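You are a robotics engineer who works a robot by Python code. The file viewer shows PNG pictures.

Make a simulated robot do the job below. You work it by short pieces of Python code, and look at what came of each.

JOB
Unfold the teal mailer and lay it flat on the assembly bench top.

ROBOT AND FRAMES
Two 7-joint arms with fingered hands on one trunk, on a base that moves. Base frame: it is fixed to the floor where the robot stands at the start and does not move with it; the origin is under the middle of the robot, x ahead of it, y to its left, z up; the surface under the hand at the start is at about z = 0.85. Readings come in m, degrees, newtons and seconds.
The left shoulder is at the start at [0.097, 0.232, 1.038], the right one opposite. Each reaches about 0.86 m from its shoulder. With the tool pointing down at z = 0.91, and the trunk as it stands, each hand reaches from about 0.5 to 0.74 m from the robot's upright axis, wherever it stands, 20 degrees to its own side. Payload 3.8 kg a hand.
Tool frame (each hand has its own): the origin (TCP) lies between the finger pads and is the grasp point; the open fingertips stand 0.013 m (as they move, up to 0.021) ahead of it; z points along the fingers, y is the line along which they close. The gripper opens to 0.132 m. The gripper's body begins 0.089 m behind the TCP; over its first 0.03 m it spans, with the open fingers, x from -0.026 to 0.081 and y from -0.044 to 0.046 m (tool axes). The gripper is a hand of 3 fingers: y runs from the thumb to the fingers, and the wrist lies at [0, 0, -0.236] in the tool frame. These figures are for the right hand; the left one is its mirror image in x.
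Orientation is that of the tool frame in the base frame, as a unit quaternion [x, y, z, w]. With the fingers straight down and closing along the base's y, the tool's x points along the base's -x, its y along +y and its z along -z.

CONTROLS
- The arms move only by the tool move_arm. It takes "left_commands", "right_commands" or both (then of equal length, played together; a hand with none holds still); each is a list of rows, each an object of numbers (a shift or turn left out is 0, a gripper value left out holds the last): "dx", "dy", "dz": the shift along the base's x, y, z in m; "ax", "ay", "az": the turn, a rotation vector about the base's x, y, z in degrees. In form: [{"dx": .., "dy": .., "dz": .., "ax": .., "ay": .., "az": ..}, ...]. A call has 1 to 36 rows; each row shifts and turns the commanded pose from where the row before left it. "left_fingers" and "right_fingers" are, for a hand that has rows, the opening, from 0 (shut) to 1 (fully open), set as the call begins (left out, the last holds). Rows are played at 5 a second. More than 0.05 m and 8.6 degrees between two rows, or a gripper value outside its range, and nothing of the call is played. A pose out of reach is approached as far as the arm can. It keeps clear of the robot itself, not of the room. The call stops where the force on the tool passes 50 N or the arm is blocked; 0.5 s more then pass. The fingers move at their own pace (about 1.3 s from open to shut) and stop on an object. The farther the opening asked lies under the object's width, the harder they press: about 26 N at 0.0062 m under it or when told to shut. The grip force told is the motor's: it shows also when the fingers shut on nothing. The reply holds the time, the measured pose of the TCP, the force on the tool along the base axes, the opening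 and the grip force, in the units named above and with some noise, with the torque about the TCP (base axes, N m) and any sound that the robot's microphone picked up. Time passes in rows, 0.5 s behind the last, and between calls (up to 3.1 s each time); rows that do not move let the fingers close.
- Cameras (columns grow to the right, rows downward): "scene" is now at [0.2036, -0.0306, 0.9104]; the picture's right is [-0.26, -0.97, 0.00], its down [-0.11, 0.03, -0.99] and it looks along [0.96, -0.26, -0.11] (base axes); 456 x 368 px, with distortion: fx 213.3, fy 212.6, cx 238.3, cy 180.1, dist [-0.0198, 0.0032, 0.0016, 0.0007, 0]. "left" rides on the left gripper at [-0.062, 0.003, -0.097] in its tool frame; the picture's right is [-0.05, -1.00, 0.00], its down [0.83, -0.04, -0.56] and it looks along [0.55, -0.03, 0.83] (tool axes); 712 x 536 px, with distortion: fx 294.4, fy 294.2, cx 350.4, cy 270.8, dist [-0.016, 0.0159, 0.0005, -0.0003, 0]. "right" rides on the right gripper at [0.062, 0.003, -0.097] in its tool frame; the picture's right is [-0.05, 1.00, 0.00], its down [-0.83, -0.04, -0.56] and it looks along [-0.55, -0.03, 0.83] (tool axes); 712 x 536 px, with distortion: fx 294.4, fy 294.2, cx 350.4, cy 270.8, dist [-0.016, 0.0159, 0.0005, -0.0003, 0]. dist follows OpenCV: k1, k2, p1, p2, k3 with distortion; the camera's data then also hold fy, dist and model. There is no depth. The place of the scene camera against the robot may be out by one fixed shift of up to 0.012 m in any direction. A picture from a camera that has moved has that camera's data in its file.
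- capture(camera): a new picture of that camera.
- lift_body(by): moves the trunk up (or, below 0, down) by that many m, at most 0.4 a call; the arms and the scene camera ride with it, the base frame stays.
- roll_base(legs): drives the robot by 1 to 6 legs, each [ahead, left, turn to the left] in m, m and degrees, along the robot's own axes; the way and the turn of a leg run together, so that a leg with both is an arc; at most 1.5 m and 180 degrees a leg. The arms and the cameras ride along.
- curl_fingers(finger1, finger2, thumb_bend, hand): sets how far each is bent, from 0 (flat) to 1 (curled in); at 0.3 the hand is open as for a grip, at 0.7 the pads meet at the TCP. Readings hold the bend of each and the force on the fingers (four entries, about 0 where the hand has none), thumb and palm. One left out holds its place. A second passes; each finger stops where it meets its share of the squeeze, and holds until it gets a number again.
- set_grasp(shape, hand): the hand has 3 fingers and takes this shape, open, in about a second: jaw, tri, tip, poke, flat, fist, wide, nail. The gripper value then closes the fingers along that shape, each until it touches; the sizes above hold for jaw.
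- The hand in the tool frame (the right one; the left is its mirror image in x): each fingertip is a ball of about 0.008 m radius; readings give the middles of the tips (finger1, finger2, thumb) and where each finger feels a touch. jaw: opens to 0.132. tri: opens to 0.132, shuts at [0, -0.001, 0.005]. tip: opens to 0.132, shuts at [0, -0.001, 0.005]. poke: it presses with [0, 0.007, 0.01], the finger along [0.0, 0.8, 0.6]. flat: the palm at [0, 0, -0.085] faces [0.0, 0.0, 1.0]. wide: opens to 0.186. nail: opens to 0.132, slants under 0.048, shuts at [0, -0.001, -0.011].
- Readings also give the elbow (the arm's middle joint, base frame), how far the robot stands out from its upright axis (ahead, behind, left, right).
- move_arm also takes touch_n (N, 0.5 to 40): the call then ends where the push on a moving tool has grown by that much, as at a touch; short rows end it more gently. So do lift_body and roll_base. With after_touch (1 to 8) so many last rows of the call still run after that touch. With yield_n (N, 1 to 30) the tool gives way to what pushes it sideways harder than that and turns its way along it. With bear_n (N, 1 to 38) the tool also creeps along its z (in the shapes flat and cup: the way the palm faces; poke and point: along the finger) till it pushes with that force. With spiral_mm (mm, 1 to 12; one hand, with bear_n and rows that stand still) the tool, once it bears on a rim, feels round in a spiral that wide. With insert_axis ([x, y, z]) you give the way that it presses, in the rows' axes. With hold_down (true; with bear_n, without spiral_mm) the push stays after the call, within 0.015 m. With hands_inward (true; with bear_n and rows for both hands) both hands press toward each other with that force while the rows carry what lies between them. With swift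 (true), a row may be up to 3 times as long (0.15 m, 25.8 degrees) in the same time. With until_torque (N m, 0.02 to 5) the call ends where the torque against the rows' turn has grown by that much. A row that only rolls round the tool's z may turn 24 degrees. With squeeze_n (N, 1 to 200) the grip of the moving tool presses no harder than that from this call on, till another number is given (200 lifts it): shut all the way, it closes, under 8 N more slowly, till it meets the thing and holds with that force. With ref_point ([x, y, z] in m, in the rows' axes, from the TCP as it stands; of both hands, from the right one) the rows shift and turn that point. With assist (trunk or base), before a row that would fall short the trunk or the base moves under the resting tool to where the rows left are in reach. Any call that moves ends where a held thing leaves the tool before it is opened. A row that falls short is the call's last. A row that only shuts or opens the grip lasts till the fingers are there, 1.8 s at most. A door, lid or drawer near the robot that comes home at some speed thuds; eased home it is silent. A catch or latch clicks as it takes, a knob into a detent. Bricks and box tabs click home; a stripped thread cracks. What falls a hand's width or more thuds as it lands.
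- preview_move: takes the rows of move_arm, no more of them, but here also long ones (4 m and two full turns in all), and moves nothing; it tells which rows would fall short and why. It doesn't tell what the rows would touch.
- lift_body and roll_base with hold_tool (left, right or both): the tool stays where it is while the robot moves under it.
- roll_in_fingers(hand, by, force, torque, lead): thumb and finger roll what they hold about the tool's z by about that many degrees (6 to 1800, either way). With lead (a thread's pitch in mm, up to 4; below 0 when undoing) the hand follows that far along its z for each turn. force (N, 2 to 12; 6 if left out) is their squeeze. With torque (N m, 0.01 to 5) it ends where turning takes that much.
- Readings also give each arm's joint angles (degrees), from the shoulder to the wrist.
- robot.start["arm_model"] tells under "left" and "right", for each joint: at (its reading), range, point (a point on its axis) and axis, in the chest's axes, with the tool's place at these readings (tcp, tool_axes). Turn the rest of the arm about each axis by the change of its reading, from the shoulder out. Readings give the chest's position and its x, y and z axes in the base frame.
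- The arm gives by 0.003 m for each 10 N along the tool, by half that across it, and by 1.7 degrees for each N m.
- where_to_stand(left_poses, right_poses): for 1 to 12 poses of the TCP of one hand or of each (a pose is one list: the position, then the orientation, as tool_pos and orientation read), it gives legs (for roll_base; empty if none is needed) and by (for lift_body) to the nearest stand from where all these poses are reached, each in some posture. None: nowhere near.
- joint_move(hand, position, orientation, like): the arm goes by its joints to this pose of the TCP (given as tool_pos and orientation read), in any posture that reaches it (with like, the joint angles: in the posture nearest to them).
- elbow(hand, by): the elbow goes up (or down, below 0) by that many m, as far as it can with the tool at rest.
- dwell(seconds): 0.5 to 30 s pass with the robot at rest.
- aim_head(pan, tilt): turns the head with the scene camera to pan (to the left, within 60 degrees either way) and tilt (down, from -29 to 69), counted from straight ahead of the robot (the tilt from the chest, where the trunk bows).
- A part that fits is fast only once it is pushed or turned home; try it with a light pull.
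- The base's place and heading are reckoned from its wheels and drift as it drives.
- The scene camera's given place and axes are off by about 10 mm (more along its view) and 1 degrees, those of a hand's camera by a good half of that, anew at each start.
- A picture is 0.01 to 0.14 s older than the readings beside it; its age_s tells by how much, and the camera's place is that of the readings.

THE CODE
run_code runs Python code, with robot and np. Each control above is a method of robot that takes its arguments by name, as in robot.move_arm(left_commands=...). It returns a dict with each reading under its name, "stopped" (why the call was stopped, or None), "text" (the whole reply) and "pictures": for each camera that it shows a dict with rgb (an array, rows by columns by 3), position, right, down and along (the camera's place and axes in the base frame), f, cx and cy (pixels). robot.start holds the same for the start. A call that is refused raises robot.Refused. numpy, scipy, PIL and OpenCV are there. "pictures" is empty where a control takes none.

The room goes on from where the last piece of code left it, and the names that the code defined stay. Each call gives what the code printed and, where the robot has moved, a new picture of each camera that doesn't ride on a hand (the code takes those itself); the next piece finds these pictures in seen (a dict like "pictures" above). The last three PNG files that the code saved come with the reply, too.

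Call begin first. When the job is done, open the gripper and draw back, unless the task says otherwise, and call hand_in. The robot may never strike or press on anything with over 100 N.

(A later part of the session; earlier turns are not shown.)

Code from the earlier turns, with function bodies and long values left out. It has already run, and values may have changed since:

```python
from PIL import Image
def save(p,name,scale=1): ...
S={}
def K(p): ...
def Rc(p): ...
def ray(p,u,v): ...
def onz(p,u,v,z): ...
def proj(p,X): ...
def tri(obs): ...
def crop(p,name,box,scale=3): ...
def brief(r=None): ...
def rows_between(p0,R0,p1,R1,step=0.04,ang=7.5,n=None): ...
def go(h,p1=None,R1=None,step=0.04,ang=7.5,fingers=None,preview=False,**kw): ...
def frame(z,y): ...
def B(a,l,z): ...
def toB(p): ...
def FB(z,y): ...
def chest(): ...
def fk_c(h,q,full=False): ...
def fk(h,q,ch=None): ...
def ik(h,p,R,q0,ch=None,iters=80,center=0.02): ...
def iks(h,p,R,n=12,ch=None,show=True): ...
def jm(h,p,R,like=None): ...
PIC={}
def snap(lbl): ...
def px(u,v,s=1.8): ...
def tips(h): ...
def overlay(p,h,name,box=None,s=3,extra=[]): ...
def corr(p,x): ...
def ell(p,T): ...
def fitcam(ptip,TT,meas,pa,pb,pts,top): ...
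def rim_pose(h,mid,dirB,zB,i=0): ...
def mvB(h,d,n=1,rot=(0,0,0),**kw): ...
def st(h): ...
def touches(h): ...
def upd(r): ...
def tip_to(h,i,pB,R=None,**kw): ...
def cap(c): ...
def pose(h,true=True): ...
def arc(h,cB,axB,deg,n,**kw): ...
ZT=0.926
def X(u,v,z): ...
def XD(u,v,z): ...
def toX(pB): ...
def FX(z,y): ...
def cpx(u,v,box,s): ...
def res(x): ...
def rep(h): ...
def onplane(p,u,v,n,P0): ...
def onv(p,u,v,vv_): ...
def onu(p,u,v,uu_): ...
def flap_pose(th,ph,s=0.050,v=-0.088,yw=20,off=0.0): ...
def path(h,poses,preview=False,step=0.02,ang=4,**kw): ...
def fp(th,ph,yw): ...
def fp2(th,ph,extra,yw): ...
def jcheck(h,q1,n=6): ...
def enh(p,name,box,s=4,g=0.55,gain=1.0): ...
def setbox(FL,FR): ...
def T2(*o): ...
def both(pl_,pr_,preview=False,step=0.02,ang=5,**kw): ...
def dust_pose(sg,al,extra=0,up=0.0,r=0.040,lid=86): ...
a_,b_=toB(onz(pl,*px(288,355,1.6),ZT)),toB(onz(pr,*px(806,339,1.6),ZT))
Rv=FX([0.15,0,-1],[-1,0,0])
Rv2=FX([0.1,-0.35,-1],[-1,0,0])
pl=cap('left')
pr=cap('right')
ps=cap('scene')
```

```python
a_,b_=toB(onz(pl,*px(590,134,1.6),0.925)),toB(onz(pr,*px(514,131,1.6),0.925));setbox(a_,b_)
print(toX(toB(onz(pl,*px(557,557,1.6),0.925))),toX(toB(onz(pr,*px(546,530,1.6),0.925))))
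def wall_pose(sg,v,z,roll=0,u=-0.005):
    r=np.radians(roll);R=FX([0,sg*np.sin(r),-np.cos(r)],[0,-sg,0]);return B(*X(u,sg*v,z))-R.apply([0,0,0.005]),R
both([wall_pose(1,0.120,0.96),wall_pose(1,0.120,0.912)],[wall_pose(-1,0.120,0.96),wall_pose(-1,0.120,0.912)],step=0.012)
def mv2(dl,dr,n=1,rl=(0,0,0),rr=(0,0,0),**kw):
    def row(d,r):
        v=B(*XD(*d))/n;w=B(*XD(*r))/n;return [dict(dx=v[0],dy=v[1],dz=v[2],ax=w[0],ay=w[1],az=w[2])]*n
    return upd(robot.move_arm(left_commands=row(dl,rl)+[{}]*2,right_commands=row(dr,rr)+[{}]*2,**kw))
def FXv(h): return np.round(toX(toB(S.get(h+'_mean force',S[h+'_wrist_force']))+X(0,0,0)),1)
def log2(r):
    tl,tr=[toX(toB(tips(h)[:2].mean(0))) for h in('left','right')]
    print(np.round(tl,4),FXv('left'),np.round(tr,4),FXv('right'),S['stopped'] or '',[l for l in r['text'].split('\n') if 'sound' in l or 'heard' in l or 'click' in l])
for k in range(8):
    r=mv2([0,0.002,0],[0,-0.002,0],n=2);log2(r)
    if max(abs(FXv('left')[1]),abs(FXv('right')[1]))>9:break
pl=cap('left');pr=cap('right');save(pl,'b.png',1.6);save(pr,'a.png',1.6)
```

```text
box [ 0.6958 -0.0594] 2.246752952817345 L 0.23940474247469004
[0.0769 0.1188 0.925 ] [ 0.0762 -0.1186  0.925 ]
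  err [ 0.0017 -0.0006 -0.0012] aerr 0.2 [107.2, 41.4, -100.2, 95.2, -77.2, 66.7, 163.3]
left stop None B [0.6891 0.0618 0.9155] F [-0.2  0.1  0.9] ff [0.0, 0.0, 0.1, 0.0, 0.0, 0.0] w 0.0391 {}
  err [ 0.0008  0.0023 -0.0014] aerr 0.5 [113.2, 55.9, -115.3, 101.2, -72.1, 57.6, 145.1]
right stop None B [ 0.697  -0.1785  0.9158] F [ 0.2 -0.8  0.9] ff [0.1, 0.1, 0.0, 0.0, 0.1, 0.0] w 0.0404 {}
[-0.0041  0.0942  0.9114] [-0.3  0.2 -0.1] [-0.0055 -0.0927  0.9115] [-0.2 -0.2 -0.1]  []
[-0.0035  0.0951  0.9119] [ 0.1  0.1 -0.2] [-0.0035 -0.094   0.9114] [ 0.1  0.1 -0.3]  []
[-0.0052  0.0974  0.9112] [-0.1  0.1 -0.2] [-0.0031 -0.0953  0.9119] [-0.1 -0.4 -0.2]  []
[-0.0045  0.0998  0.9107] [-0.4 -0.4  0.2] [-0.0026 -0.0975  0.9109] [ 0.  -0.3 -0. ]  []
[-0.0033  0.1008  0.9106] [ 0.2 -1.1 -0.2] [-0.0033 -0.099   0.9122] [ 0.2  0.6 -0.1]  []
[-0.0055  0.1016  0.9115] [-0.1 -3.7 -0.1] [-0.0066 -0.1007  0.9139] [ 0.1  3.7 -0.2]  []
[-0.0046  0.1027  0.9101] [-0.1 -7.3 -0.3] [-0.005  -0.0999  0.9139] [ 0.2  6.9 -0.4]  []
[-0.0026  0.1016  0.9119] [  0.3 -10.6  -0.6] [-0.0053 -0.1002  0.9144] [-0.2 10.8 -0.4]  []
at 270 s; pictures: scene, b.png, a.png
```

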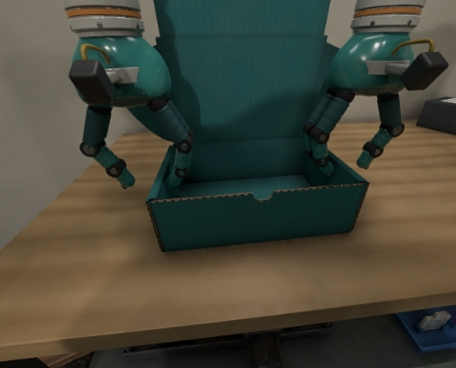

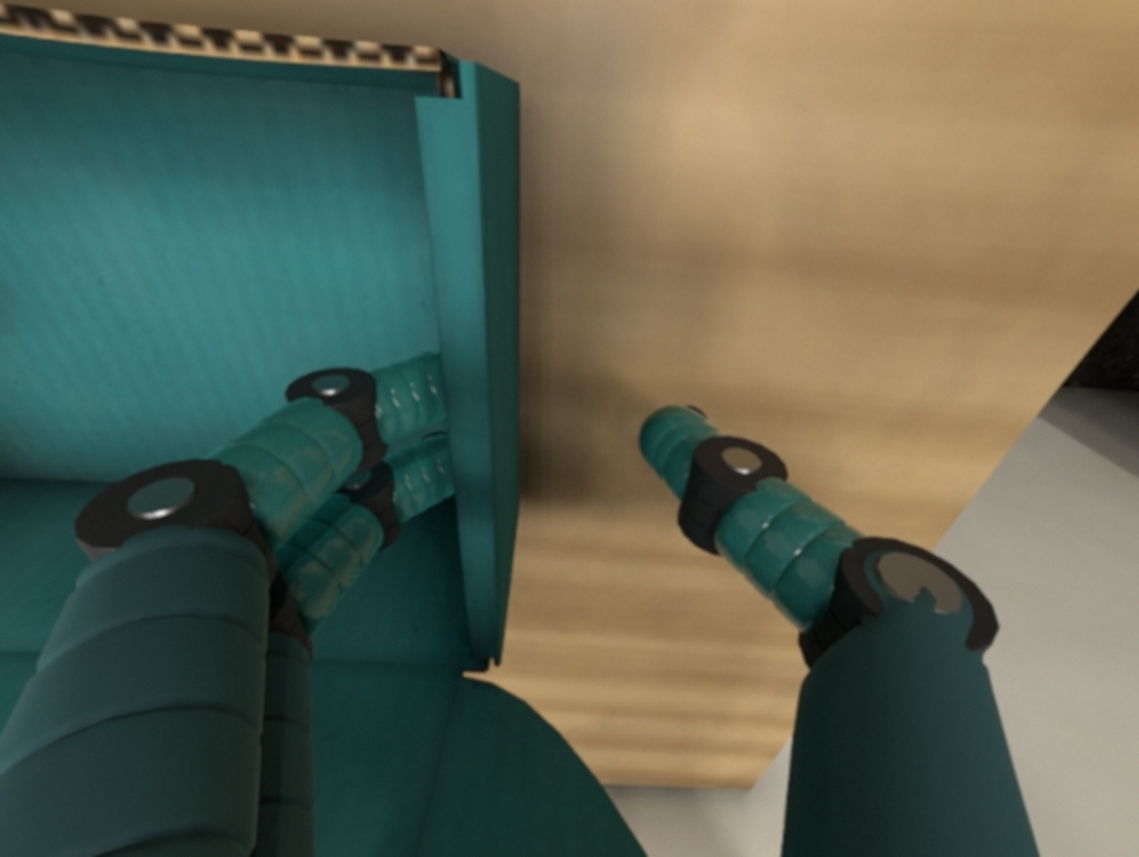

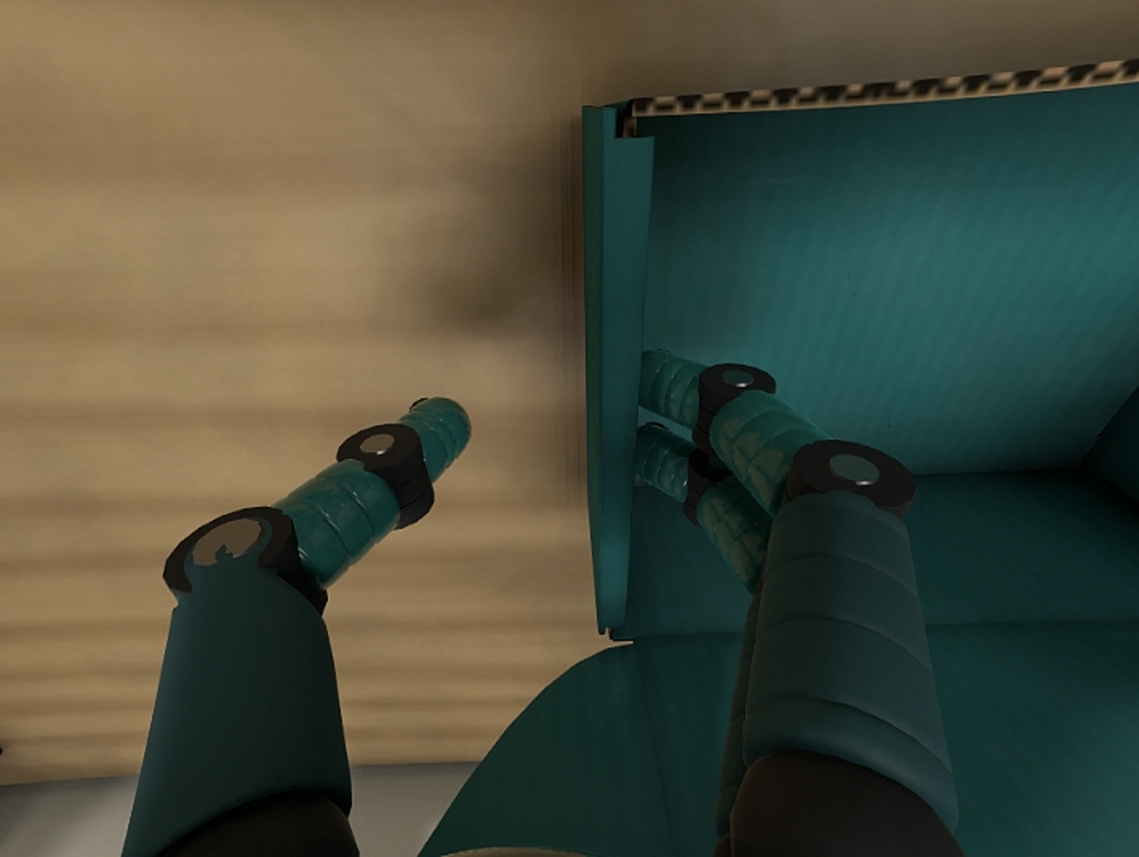

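```python
both([wall_pose(1,0.1145,0.912),wall_pose(1,0.1145,0.897,roll=12)],[wall_pose(-1,0.1145,0.912),wall_pose(-1,0.1145,0.897,roll=12)],step=0.008,ang=3)
upd(robot.move_arm(left_commands=[{}]*6,right_commands=[{}]*6,left_fingers=0,right_fingers=0,squeeze_n=18));st('left');st('right');rep('left');rep('right')
def views(n=''):
    ims=[]
    for h in('left','right'):
        p=cap(h);a=np.array(Image.fromarray(p['rgb']).crop((240,0,470,460)).resize((575,1150),Image.BICUBIC)).astype(float)/255;ims.append((np.clip(a*1.3,0,1)**0.7*255).astype(np.uint8))
    Image.fromarray(np.hstack(ims)).save('v%s.png'%n)
views(0)
for k in range(4):
    r=mv2([0,0,0],[0,0,0],n=4,rl=(-8,0,0),rr=(8,0,0),ref_point=[0,0,-0.005]) if False else None
    ro=12-8*(k+1)
    r=both([wall_pose(1,0.1145,0.897,roll=ro)],[wall_pose(-1,0.1145,0.897,roll=ro)],ang=2);print(ro,S['left_moment'],S['right_moment'],[l for l in r['text'].split('\n') if 'sound' in l or 'heard' in l or 'click' in l])
rep('left');rep('right');views(1)
```

```text
err [-0.0008  0.0053 -0.0021] aerr 0.5 [108.9, 31.5, -103.7, 88.0, -77.4, 75.1, 166.2]
left stop None B [0.6856 0.06   0.9008] F [ 0.2  0.1 -0.3] ff [0.1, 0.0, 0.0, 0.0, 0.1, 0.0] w 0.0387 {}
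  err [-0.0006 -0.0037 -0.0012] aerr 0.5 [115.0, 46.4, -118.8, 98.6, -76.4, 63.7, 153.6]
right stop None B [ 0.6961 -0.1782  0.901 ] F [ 0.   0.2 -0.4] ff [0.0, 0.0, 0.1, 0.0, 0.1, 0.0] w 0.0398 {}
left stop None B [0.6856 0.0595 0.9009] F [-0.1 -3.2  0.1] ff [8.8, 6.4, 0.0, 0.0, 12.7, 0.0] w 0.0105 {}
right stop None B [ 0.6962 -0.1777  0.9004] F [-0.5  3.   0. ] ff [7.7, 7.5, 0.1, 0.0, 12.7, 0.0] w 0.0108 {}
  tips [[-0.0162, 0.102, 0.8926], [0.0075, 0.1023, 0.8931], [-0.0043, 0.1241, 0.8998]] touch [[-0.0173, 0.1074, 0.8927], [0.0065, 0.1084, 0.8941], [-0.0052, 0.1178, 0.8996]]
  tips [[-0.0181, -0.1009, 0.8927], [0.0068, -0.1005, 0.8933], [-0.005, -0.1223, 0.9006]] touch [[-0.0165, -0.1063, 0.8933], [0.0064, -0.1051, 0.8932], [-0.0053, -0.1162, 0.9004]]
  err [-0.0017  0.0023  0.0009] aerr 0.6 [106.8, 36.8, -101.7, 92.3, -78.1, 69.2, 164.8]
left stop None B [0.685  0.0581 0.9011] F [-0.1  4.4 -0.8] ff [7.2, 4.8, 0.0, 0.1, 16.6, 0.0] w 0.0097 {}
  err [ 0.0005 -0.0042 -0.001 ] aerr 0.6 [112.6, 51.3, -117.0, 99.0, -73.8, 59.0, 148.0]
right stop None B [ 0.6981 -0.1781  0.9   ] F [ 0.2 -4.5 -0.7] ff [5.9, 6.0, 0.0, 0.0, 16.4, 0.1] w 0.0097 {}
4 [0.06, 0.01, 0.04] [-0.04, 0.0, 0.05] []
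  err [ 0.0008  0.0032 -0.001 ] aerr 0.4 [103.9, 42.7, -99.6, 96.3, -79.1, 62.6, 163.1]
left stop None B [0.6868 0.0589 0.9001] F [-0.8  9.  -0.9] ff [6.0, 4.7, 0.0, 0.0, 19.5, 0.0] w 0.0096 {}
  err [-0.0004 -0.0014 -0.0012] aerr 0.4 [109.7, 56.9, -114.3, 100.5, -71.4, 54.5, 142.4]
right stop None B [ 0.6968 -0.1761  0.9008] F [ 0.2 -9.5  1. ] ff [5.6, 5.4, 0.1, 0.1, 19.6, 0.0] w 0.0094 {}
-4 [0.08, 0.01, 0.01] [-0.12, 0.0, 0.0] []
  err [-0.0012  0.0006 -0.0015] aerr 0.3 [100.4, 47.6, -97.2, 99.1, -78.9, 56.7, 159.8]
left stop None B [0.6862 0.0585 0.9004] F [-0.5 11.   1.1] ff [6.3, 4.5, 0.0, 0.1, 21.4, 0.1] w 0.0098 {}
  err [ 0.0003 -0.0014 -0.0012] aerr 0.3 [105.7, 62.0, -111.1, 100.7, -67.4, 50.7, 135.3]
right stop None B [ 0.6977 -0.1759  0.9011] F [  0.9 -10.4  -1.3] ff [5.9, 5.7, 0.1, 0.0, 22.2, 0.0] w 0.0094 {}
-12 [0.11, -0.07, 0.02] [-0.19, 0.08, 0.02] []
  err [ 0.0019  0.0027 -0.0008] aerr 0.4 [96.3, 52.4, -94.4, 101.0, -77.1, 51.0, 155.0]
left stop None B [0.6882 0.0596 0.9027] F [-1.1 12.4  0.1] ff [7.6, 5.8, 0.0, 0.1, 25.4, 0.0] w 0.0103 {}
  err [ 0.0011 -0.0004  0.0015] aerr 0.5 [100.8, 65.9, -106.9, 99.8, -61.4, 48.2, 127.0]
right stop None B [ 0.6967 -0.1767  0.9021] F [  0. -12.   0.] ff [6.2, 7.2, 0.0, 0.0, 25.5, 0.0] w 0.0101 {}
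-20 [0.23, -0.06, 0.03] [-0.2, 0.08, 0.04] []
  tips [[-0.0145, 0.1034, 0.901], [0.0095, 0.1029, 0.9017], [-0.003, 0.1246, 0.8961]] touch [[-0.0148, 0.1088, 0.9019], [0.008, 0.1091, 0.902], [-0.0028, 0.1197, 0.8965]]
  tips [[-0.0155, -0.099, 0.9042], [0.0086, -0.1001, 0.9051], [-0.0038, -0.1221, 0.8986]] touch [[-0.0139, -0.1061, 0.9037], [0.0088, -0.1053, 0.9045], [-0.0037, -0.1151, 0.8993]]
at 281 s; pictures: scene, v0.png, v1.png
```

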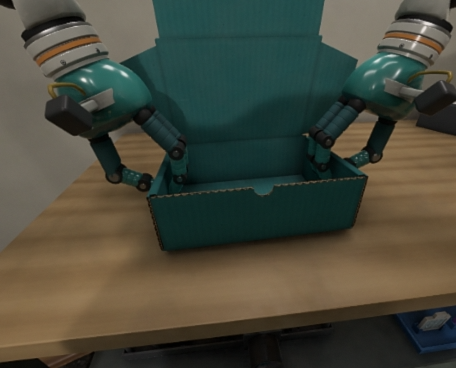

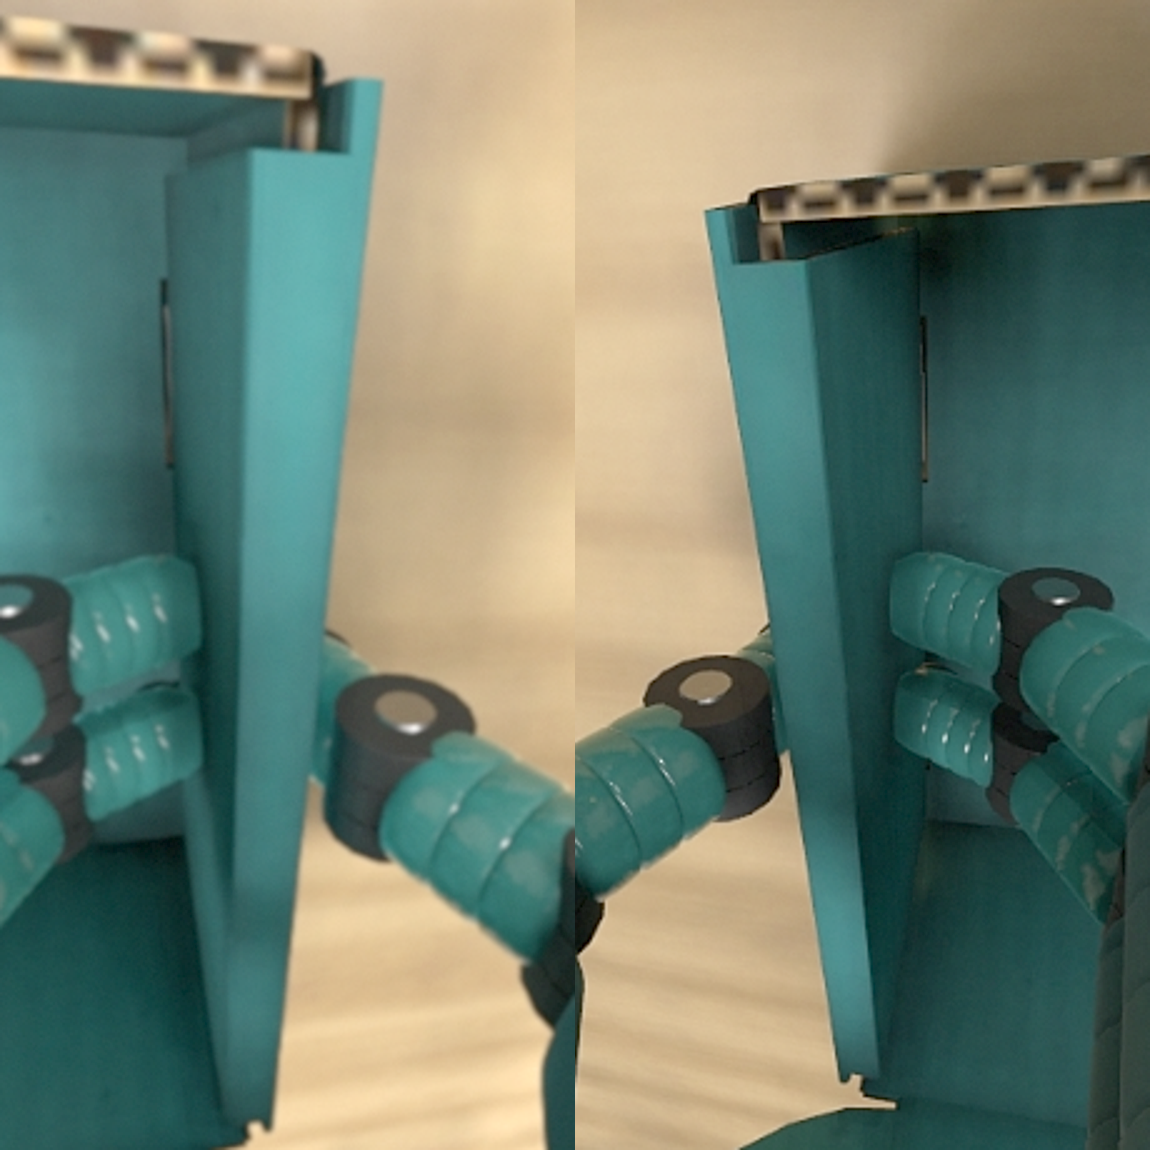

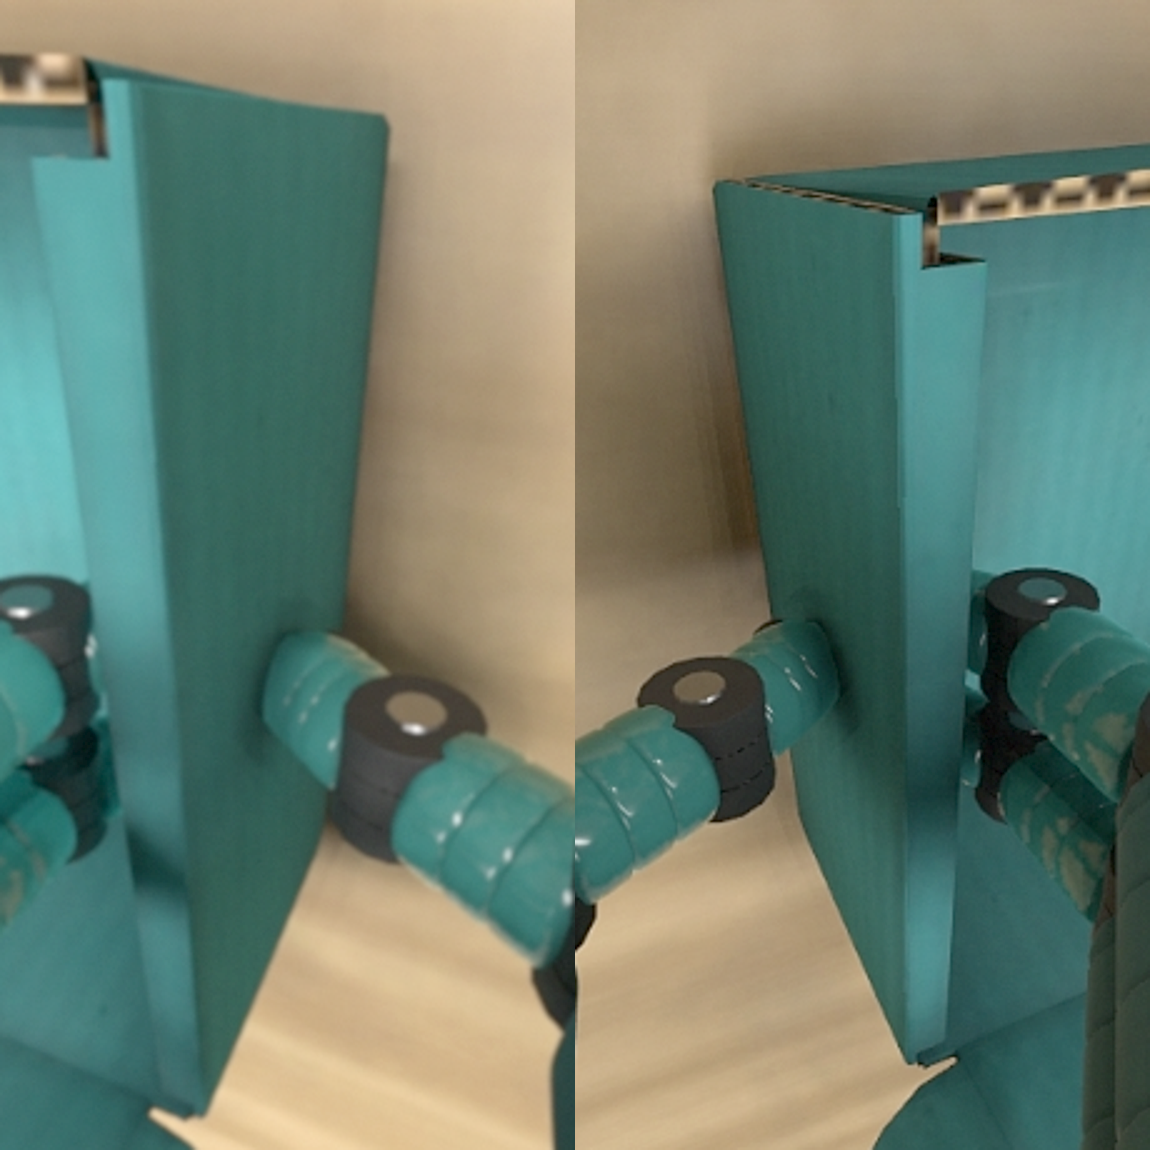

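```python
both([wall_pose(1,0.1175,0.897,roll=-20)],[wall_pose(-1,0.1175,0.897,roll=-20)])
r=upd(robot.move_arm(left_commands=[{}]*6,right_commands=[{}]*6,left_fingers=0.35,right_fingers=0.35));print(r['text'][-200:])
both([wall_pose(1,0.108,0.91,roll=8)],[wall_pose(-1,0.108,0.91,roll=8)],step=0.008,ang=4);views(0)
```

```text
err [-0.0014 -0.0009  0.0005] aerr 0.2 [96.3, 52.7, -94.4, 101.9, -77.6, 50.5, 155.5]
left stop None B [0.6839 0.058  0.9025] F [-1.  10.3 -0.8] ff [8.3, 6.0, 0.1, 0.0, 24.7, 0.0] w 0.0104 {}
  err [0.0002 0.0021 0.0004] aerr 0.3 [100.4, 66.2, -106.8, 100.0, -61.4, 48.1, 126.1]
right stop None B [ 0.6955 -0.1755  0.8997] F [  0.4 -11.4   0.1] ff [6.3, 6.8, 0.1, 0.0, 23.6, 0.0] w 0.0102 {}
stands out: [0.523, 0.28, 0.455, 0.519]
chest position: [0.2114, -0.0538, 1.1793]
chest axes: [[0.9567, -0.2506, -0.1478], [0.2534, 0.9674, 0.0], [0.1429, -0.0374, 0.989]]
head pan, tilt: [-5.9, 32.1]
  err [ 0.001  -0.0012  0.0016] aerr 0.4 [109.3, 33.3, -101.8, 88.8, -76.0, 73.1, 164.6]
left stop None B [0.6875 0.0468 0.9154] F [ 0.1 -0.6 -0.9] ff [0.0, 0.0, 0.1, 0.1, 0.1, 0.0] w 0.0463 {}
  err [ 0.0009 -0.0007  0.0008] aerr 0.5 [115.6, 48.8, -117.3, 98.9, -73.0, 61.9, 150.3]
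right stop None B [ 0.6966 -0.1672  0.916 ] F [ 0.4  0.4 -0.2] ff [0.0, 0.0, 0.1, 0.0, 0.0, 0.0] w 0.0478 {}
at 286 s; pictures: scene, v0.png
```

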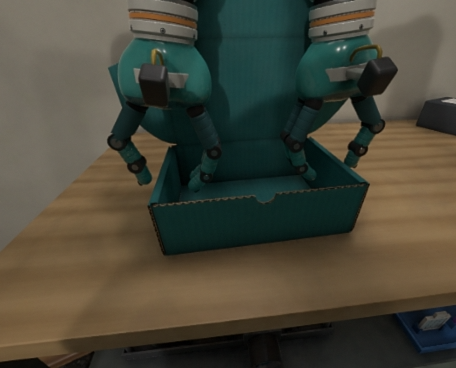

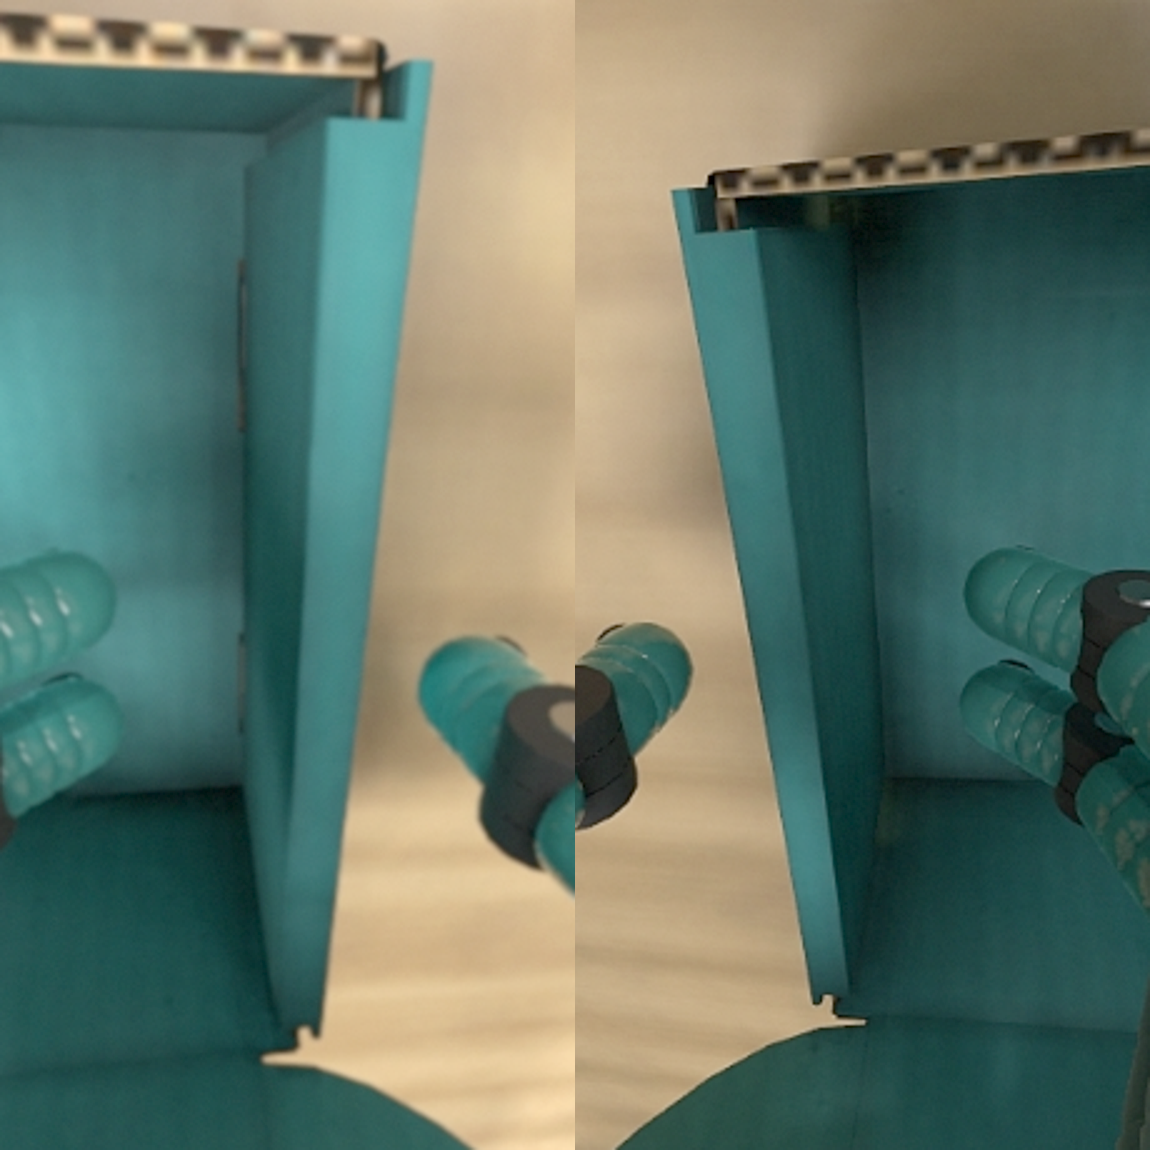

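```python
both([wall_pose(1,0.112,0.97,roll=0)],[wall_pose(-1,0.112,0.97,roll=0)],step=0.015)
go('right',B(*X(-0.05,-0.12,1.0)),FX([0,0,-1],[-0.7,0.7,0]));go('right',B(*X(-0.074,-0.06,0.97)),FX([0,0.2,-1],[-1,0,0]))
go('left',B(*X(-0.02,0.09,0.98)),FX([0,-0.1,-1],[-0.7,-0.7,0]));RLp=FX([0,-0.25,-1],[-1,0,0]);go('left',B(*X(0.0,0.055,0.96)),RLp)
upd(robot.move_arm(left_commands=[{}]*4,right_commands=[{}]*4,left_fingers=0.45,right_fingers=0.25))
pl=cap('left');pr=cap('right');save(pl,'b.png',1.6);save(pr,'a.png',1.6);brief()
```

```text
err [-0.0005  0.0018 -0.0011] aerr 0.2 [111.6, 43.1, -96.8, 95.3, -72.4, 71.9, 162.4]
left stop None B [0.6859 0.0546 0.9735] F [0.2 0.7 0.2] ff [0.0, 0.0, 0.1, 0.0, 0.0, 0.0] w 0.0463 {}
  err [-0.0013  0.0003 -0.0005] aerr 0.6 [118.7, 57.8, -113.0, 101.6, -67.4, 63.9, 144.1]
right stop None B [ 0.6958 -0.1708  0.9737] F [ 0.1  0.  -0.3] ff [0.0, 0.0, 0.0, 0.0, 0.0, 0.1] w 0.0478 {}
right stop None pos [ 0.5809 -0.3396  0.9996] err [-0.0023  0.0007 -0.0004] aerr 0.4 F [1.0, 0.0, -0.5] w 0.0478 0.0
right stop None pos [ 0.5764 -0.2774  0.9712] err [ 0.0036 -0.0008  0.0012] aerr 0.2 F [0.3, 0.3, -0.5] w 0.0478 0.0
left stop None pos [ 0.6573 -0.1423  0.9792] err [-0.0005 -0.0005 -0.0008] aerr 0.4 F [0.0, -0.9, 0.1] w 0.0463 0.0
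left stop None pos [ 0.6715 -0.1798  0.9612] err [0.0017 0.0005 0.0012] aerr 0.5 F [-0.3, 0.6, -0.5] w 0.0463 0.1
stop None t 296.1
left [ 0.6719 -0.1812  0.961 ] [-0.623  0.772 -0.081 -0.096] F [0.1, -0.6, 0.4] w 0.0584 g 0.1 J [100.8, 42.0, -85.2, 93.7, -77.7, 65.6, 72.7]
right [ 0.5781 -0.2766  0.9692] [-0.622  0.777  0.063  0.076] F [0.8, -1.0, -0.6] w 0.0327 g 0.0 J [110.3, 64.8, -101.0, 116.7, -72.2, 58.4, 64.8]
at 296 s; pictures: scene, b.png, a.png
```

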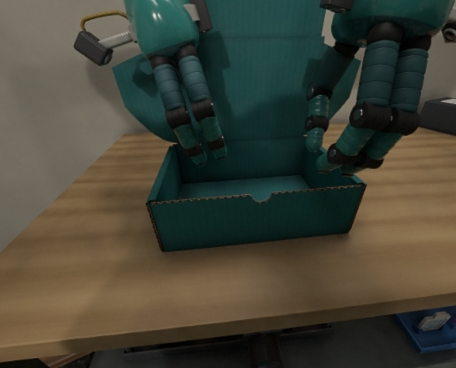

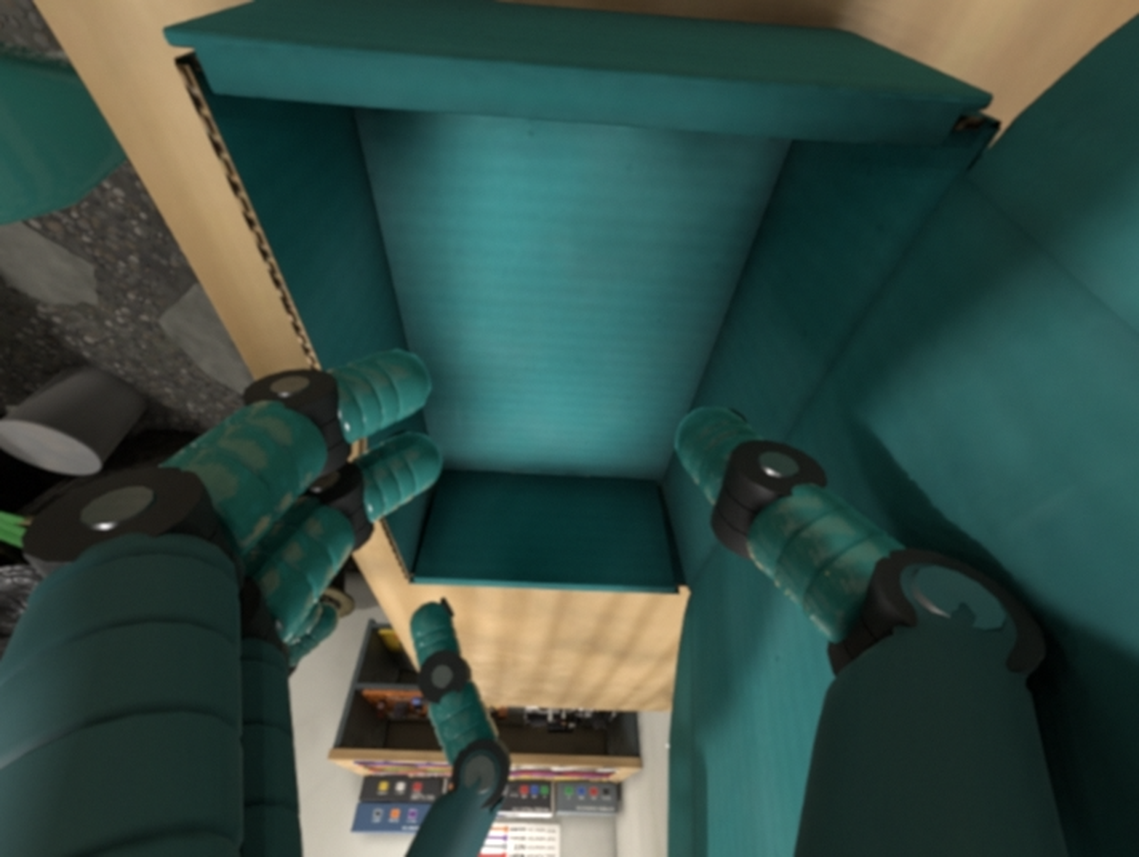

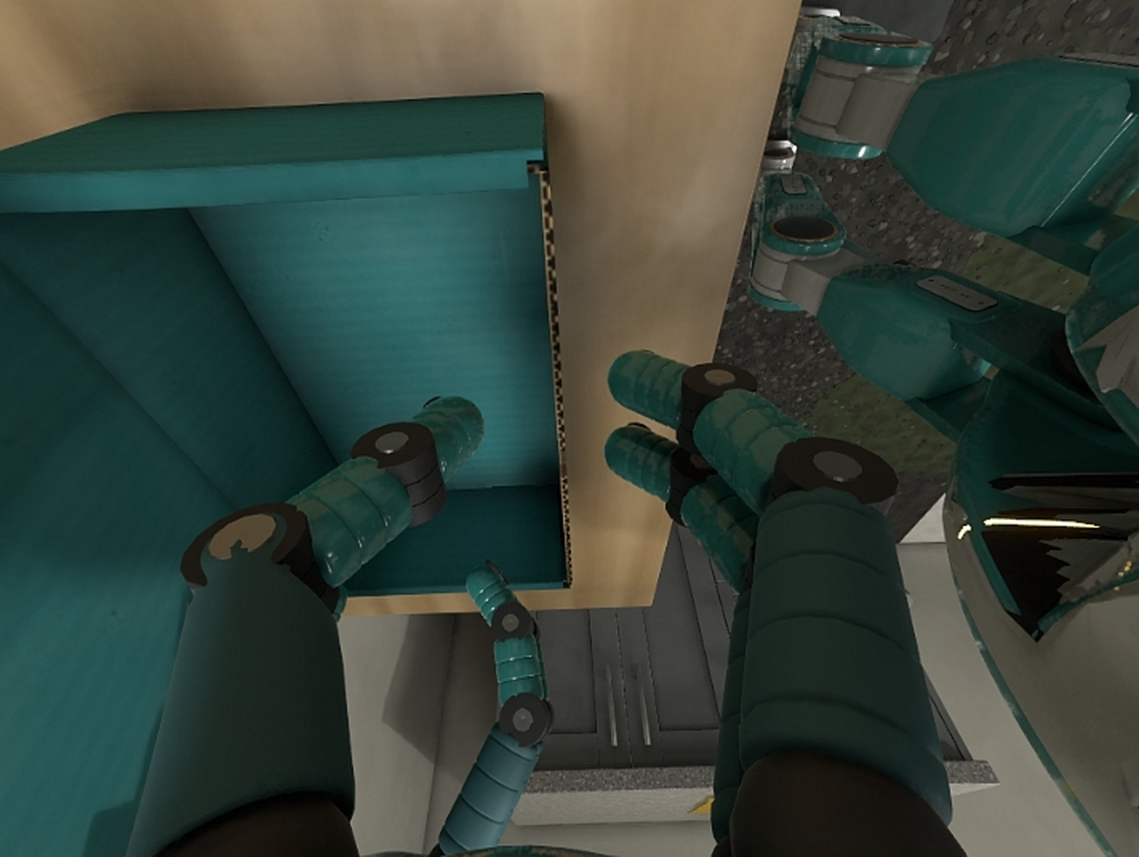

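```python
a_,b_=toB(onz(pl,*px(165,36,1.6),0.925)),toB(onz(pr,*px(547,158,1.6),0.925));setbox(a_,b_)
RLp=FX([0,0,-1],[-1,0,0])
go('left',B(*X(-0.003,0.06,0.93)),RLp,step=0.015);go('left',B(*X(-0.003,0.06,0.878)),RLp,step=0.015)
r=mvB('left',[0,0,-0.018],n=12,touch_n=4);rep('left')
mvB('left',[0,0,-0.006],n=6);upd(robot.dwell(seconds=.5));st('left');rep('left')
```

```text
box [ 0.7    -0.0562] 1.6519216405542767 L 0.23375998425383046
left stop None pos [ 0.6732 -0.1708  0.9304] err [-0.0002  0.002   0.0004] aerr 0.4 F [-0.4, 0.6, 0.4] w 0.0587 0.1
left stop None pos [ 0.6707 -0.1736  0.876 ] err [-0.0027 -0.0007 -0.002 ] aerr 0.3 F [-0.2, -1.3, 0.2] w 0.0587 0.1
left stop stopped in row 9 (left hand): the force on the tool changed by as much as was asked; the commanded pose now lies on the row's line, as far along as the tool got B [0.694  0.0027 0.8683] F [0.3 0.4 0.1] ff [0.1, 0.4, 0.0, 0.0, 0.1, 0.1] w 0.0591 {}
  tips [[-0.0419, 0.0704, 0.8626], [-0.0426, 0.0462, 0.8624], [0.0347, 0.0584, 0.864]] touch [None, [-0.0424, 0.048, 0.8526], None]
left stop None B [0.6945 0.0025 0.8672] F [-0.4 -0.7 13.9] ff [8.1, 4.9, 0.0, 0.1, 0.9, 0.1] w 0.0591 {}
left stop None B [0.6945 0.0025 0.8672] F [ 0.1  0.5 13.4] ff [5.9, 6.3, 0.0, 0.0, 1.1, 0.0] w 0.0592 {}
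  tips [[-0.0411, 0.0704, 0.8615], [-0.0419, 0.0462, 0.8614], [0.0348, 0.0585, 0.8621]] touch [[-0.0415, 0.0706, 0.8523], [-0.0412, 0.0476, 0.8527], [0.0397, 0.0607, 0.8514]]
at 303 s; pictures: scene
```

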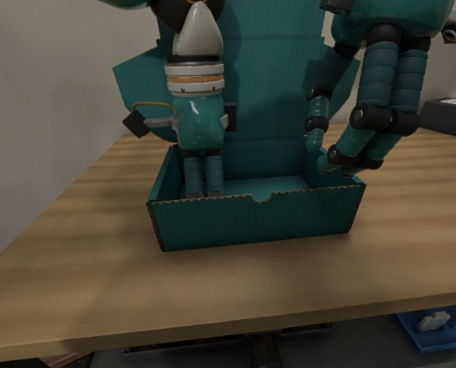

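```python
vv=XD(0,1,0)
arc('left',X(-0.04,0.06,0.853),vv,1.6,2);mvB('left',[0,0,-0.001]);st('left')
Rf=FX([0,0.2,-1],[-1,0,0])
go('right',B(*X(-0.082,-0.04,0.95)),Rf,step=0.015);go('right',B(*X(-0.082,-0.04,0.919)),Rf,step=0.01)
def mv1(h,d,n=1,rot=(0,0,0),**kw):
    v=B(*XD(*d))/n;w=B(*XD(*rot))/n
    return upd(robot.move_arm(**{h+'_commands':[dict(dx=v[0],dy=v[1],dz=v[2],ax=w[0],ay=w[1],az=w[2])]*n+[{}]*2},**kw))
def snd(r): return [l for l in r['text'].split('\n') if any(w in l for w in('sound','heard','click','microphone'))]
for k in range(14):
    r=mv1('right',[-0.002,0,0],2);F=FXv('right');print(np.round(toX(toB(tips('right')[2])),4),F,FXv('left'),snd(r))
    if abs(F[0])>5:break
pl=cap('left');pr=cap('right');enh(pl,'b.png',(0,0,712,536),1.6,0.7,1.3);enh(pr,'a.png',(0,0,712,536),1.6,0.7,1.3)
```

```text
left stop None B [0.695  0.0025 0.8677] F [ 0.7  0.8 16.3] ff [4.5, 0.9, 0.1, 0.0, 10.0, 0.0] w 0.0589 {}
left stop None B [0.6949 0.0025 0.8675] F [-2.1  0.9 17.8] ff [4.0, 0.1, 0.0, 0.0, 14.0, 0.0] w 0.0591 {}
left stop None B [0.6949 0.0025 0.8675] F [-2.1  0.9 17.8] ff [4.0, 0.1, 0.0, 0.0, 14.0, 0.0] w 0.0591 {}
right stop None pos [ 0.5754 -0.2524  0.952 ] err [0.0014 0.0001 0.002 ] aerr 0.1 F [0.9, -1.0, -0.2] w 0.0327 0.1
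right stop None pos [ 0.5718 -0.2546  0.9182] err [-0.0022 -0.0022 -0.0008] aerr 0.3 F [0.6, 0.0, -0.7] w 0.0327 0.1
[-0.0591 -0.0413  0.9141] [-0.1 -0.1  0. ] [-2.   0.9 16.7] []
[-0.0615 -0.0401  0.9143] [-0.1 -0.1  0.2] [-2.4  1.6 17.1] []
[-0.0634 -0.0413  0.9146] [-0.5 -0.3  0. ] [-2.   0.8 16.1] []
[-0.0652 -0.0415  0.913 ] [ 0.2  0.3 -0.5] [-2.   1.  16.6] []
[-0.0666 -0.042   0.9138] [ 0.6 -0.1  0.3] [-1.7  1.2 16.7] []
[-0.067  -0.042   0.9137] [ 0.7 -0.3  0.1] [-1.1  1.3 17.3] []
[-0.07   -0.04    0.9125] [2.1 0.4 0.4] [-1.7  0.8 16.8] []
[-0.0719 -0.0408  0.915 ] [ 3.  -0.9 -0.7] [-2.1  1.  16.7] []
[-0.0719 -0.0402  0.9146] [ 3.6 -0.5 -0.7] [-1.6  1.3 16.3] []
[-0.0725 -0.0399  0.9146] [ 5.2  0.8 -0.3] [-2.2  0.8 16.7] []
at 317 s; pictures: scene, b.png, a.png
```

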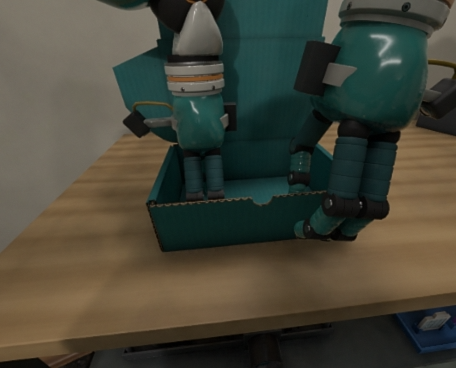

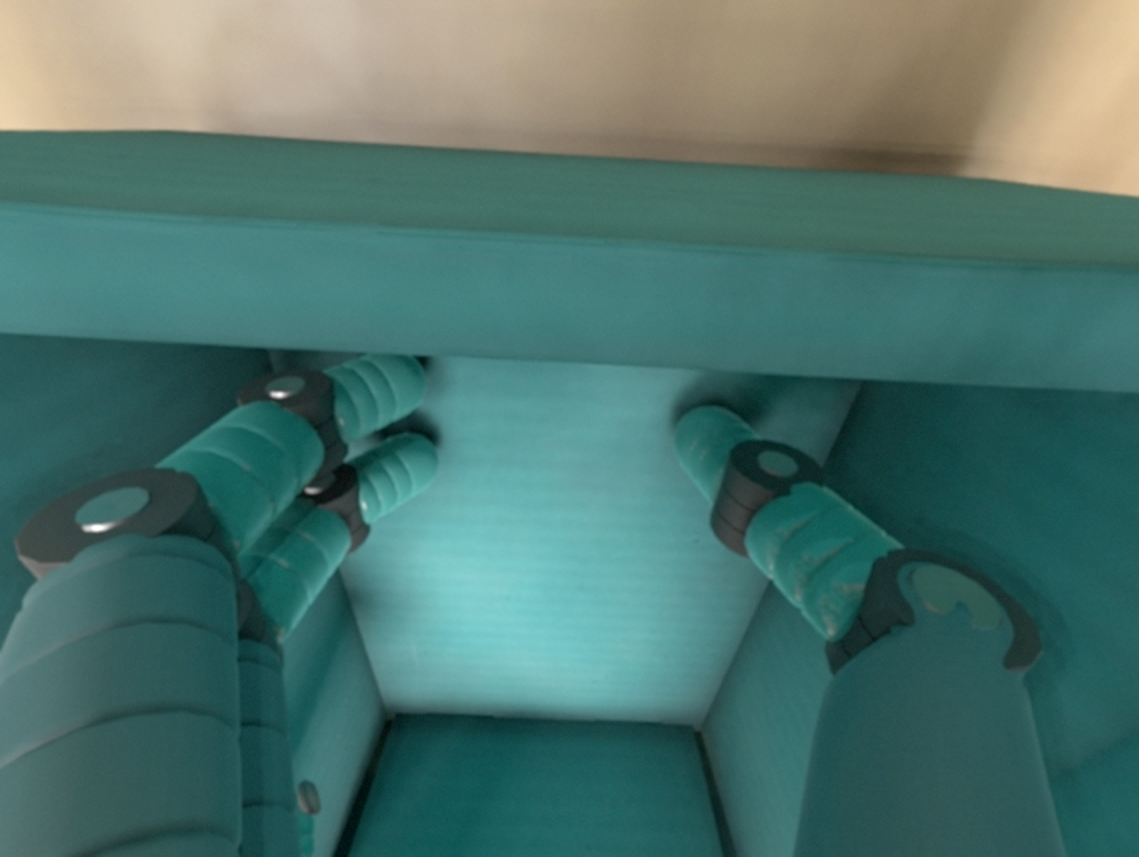

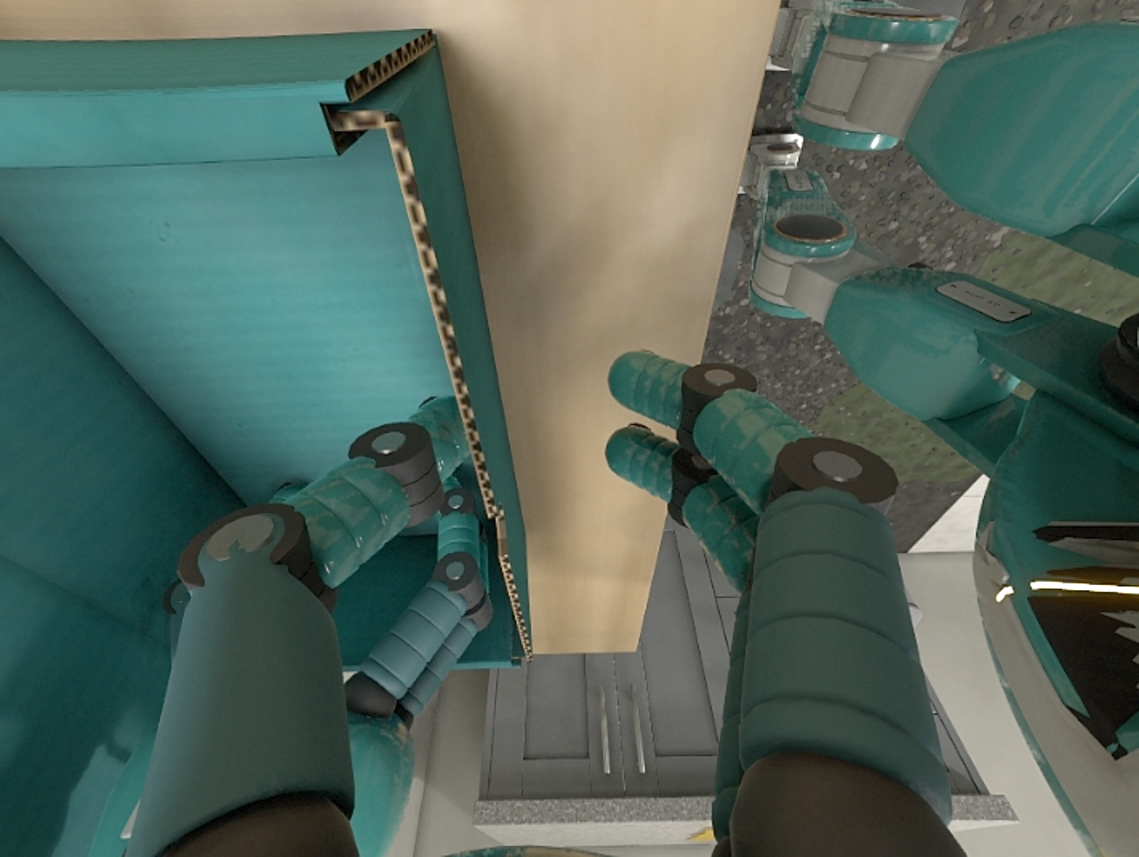

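```python
im0=cap('right')
mvB('left',[0,0,-0.002],n=2)
for k in range(8):
    r=mv1('right',[-0.002,0,0],2);F=FXv('right');print(np.round(toX(toB(tips('right')[2])),4),F,FXv('left'),snd(r))
    if abs(F[0])>10:break
pl=cap('left');pr=cap('right');enh(pl,'b.png',(0,0,712,536),1.6,0.7,1.3);enh(pr,'a.png',(80,0,330,170),5,0.7,1.3)
```

```text
left stop None B [0.6966 0.0022 0.8668] F [-2.4  2.9 22.3] ff [6.6, 0.0, 0.0, 0.0, 16.1, 0.0] w 0.0588 {}
[-0.0756 -0.0401  0.9146] [ 6.9  0.2 -0.4] [-3.9  2.2 21.7] []
[-0.078  -0.0404  0.914 ] [ 6.3  0.8 -0.3] [-4.   1.1 22.2] []
[-0.0792 -0.0411  0.9143] [ 8.4  1.3 -0.4] [-4.4  0.7 22.3] []
[-0.0817 -0.0409  0.9145] [9.3 0.7 0.3] [-5.5  0.2 21.5] []
[-0.0824 -0.0418  0.9157] [10.3  1.9  0.7] [-5.7 -0.8 21.5] []
at 323 s; pictures: scene, b.png, a.png
```

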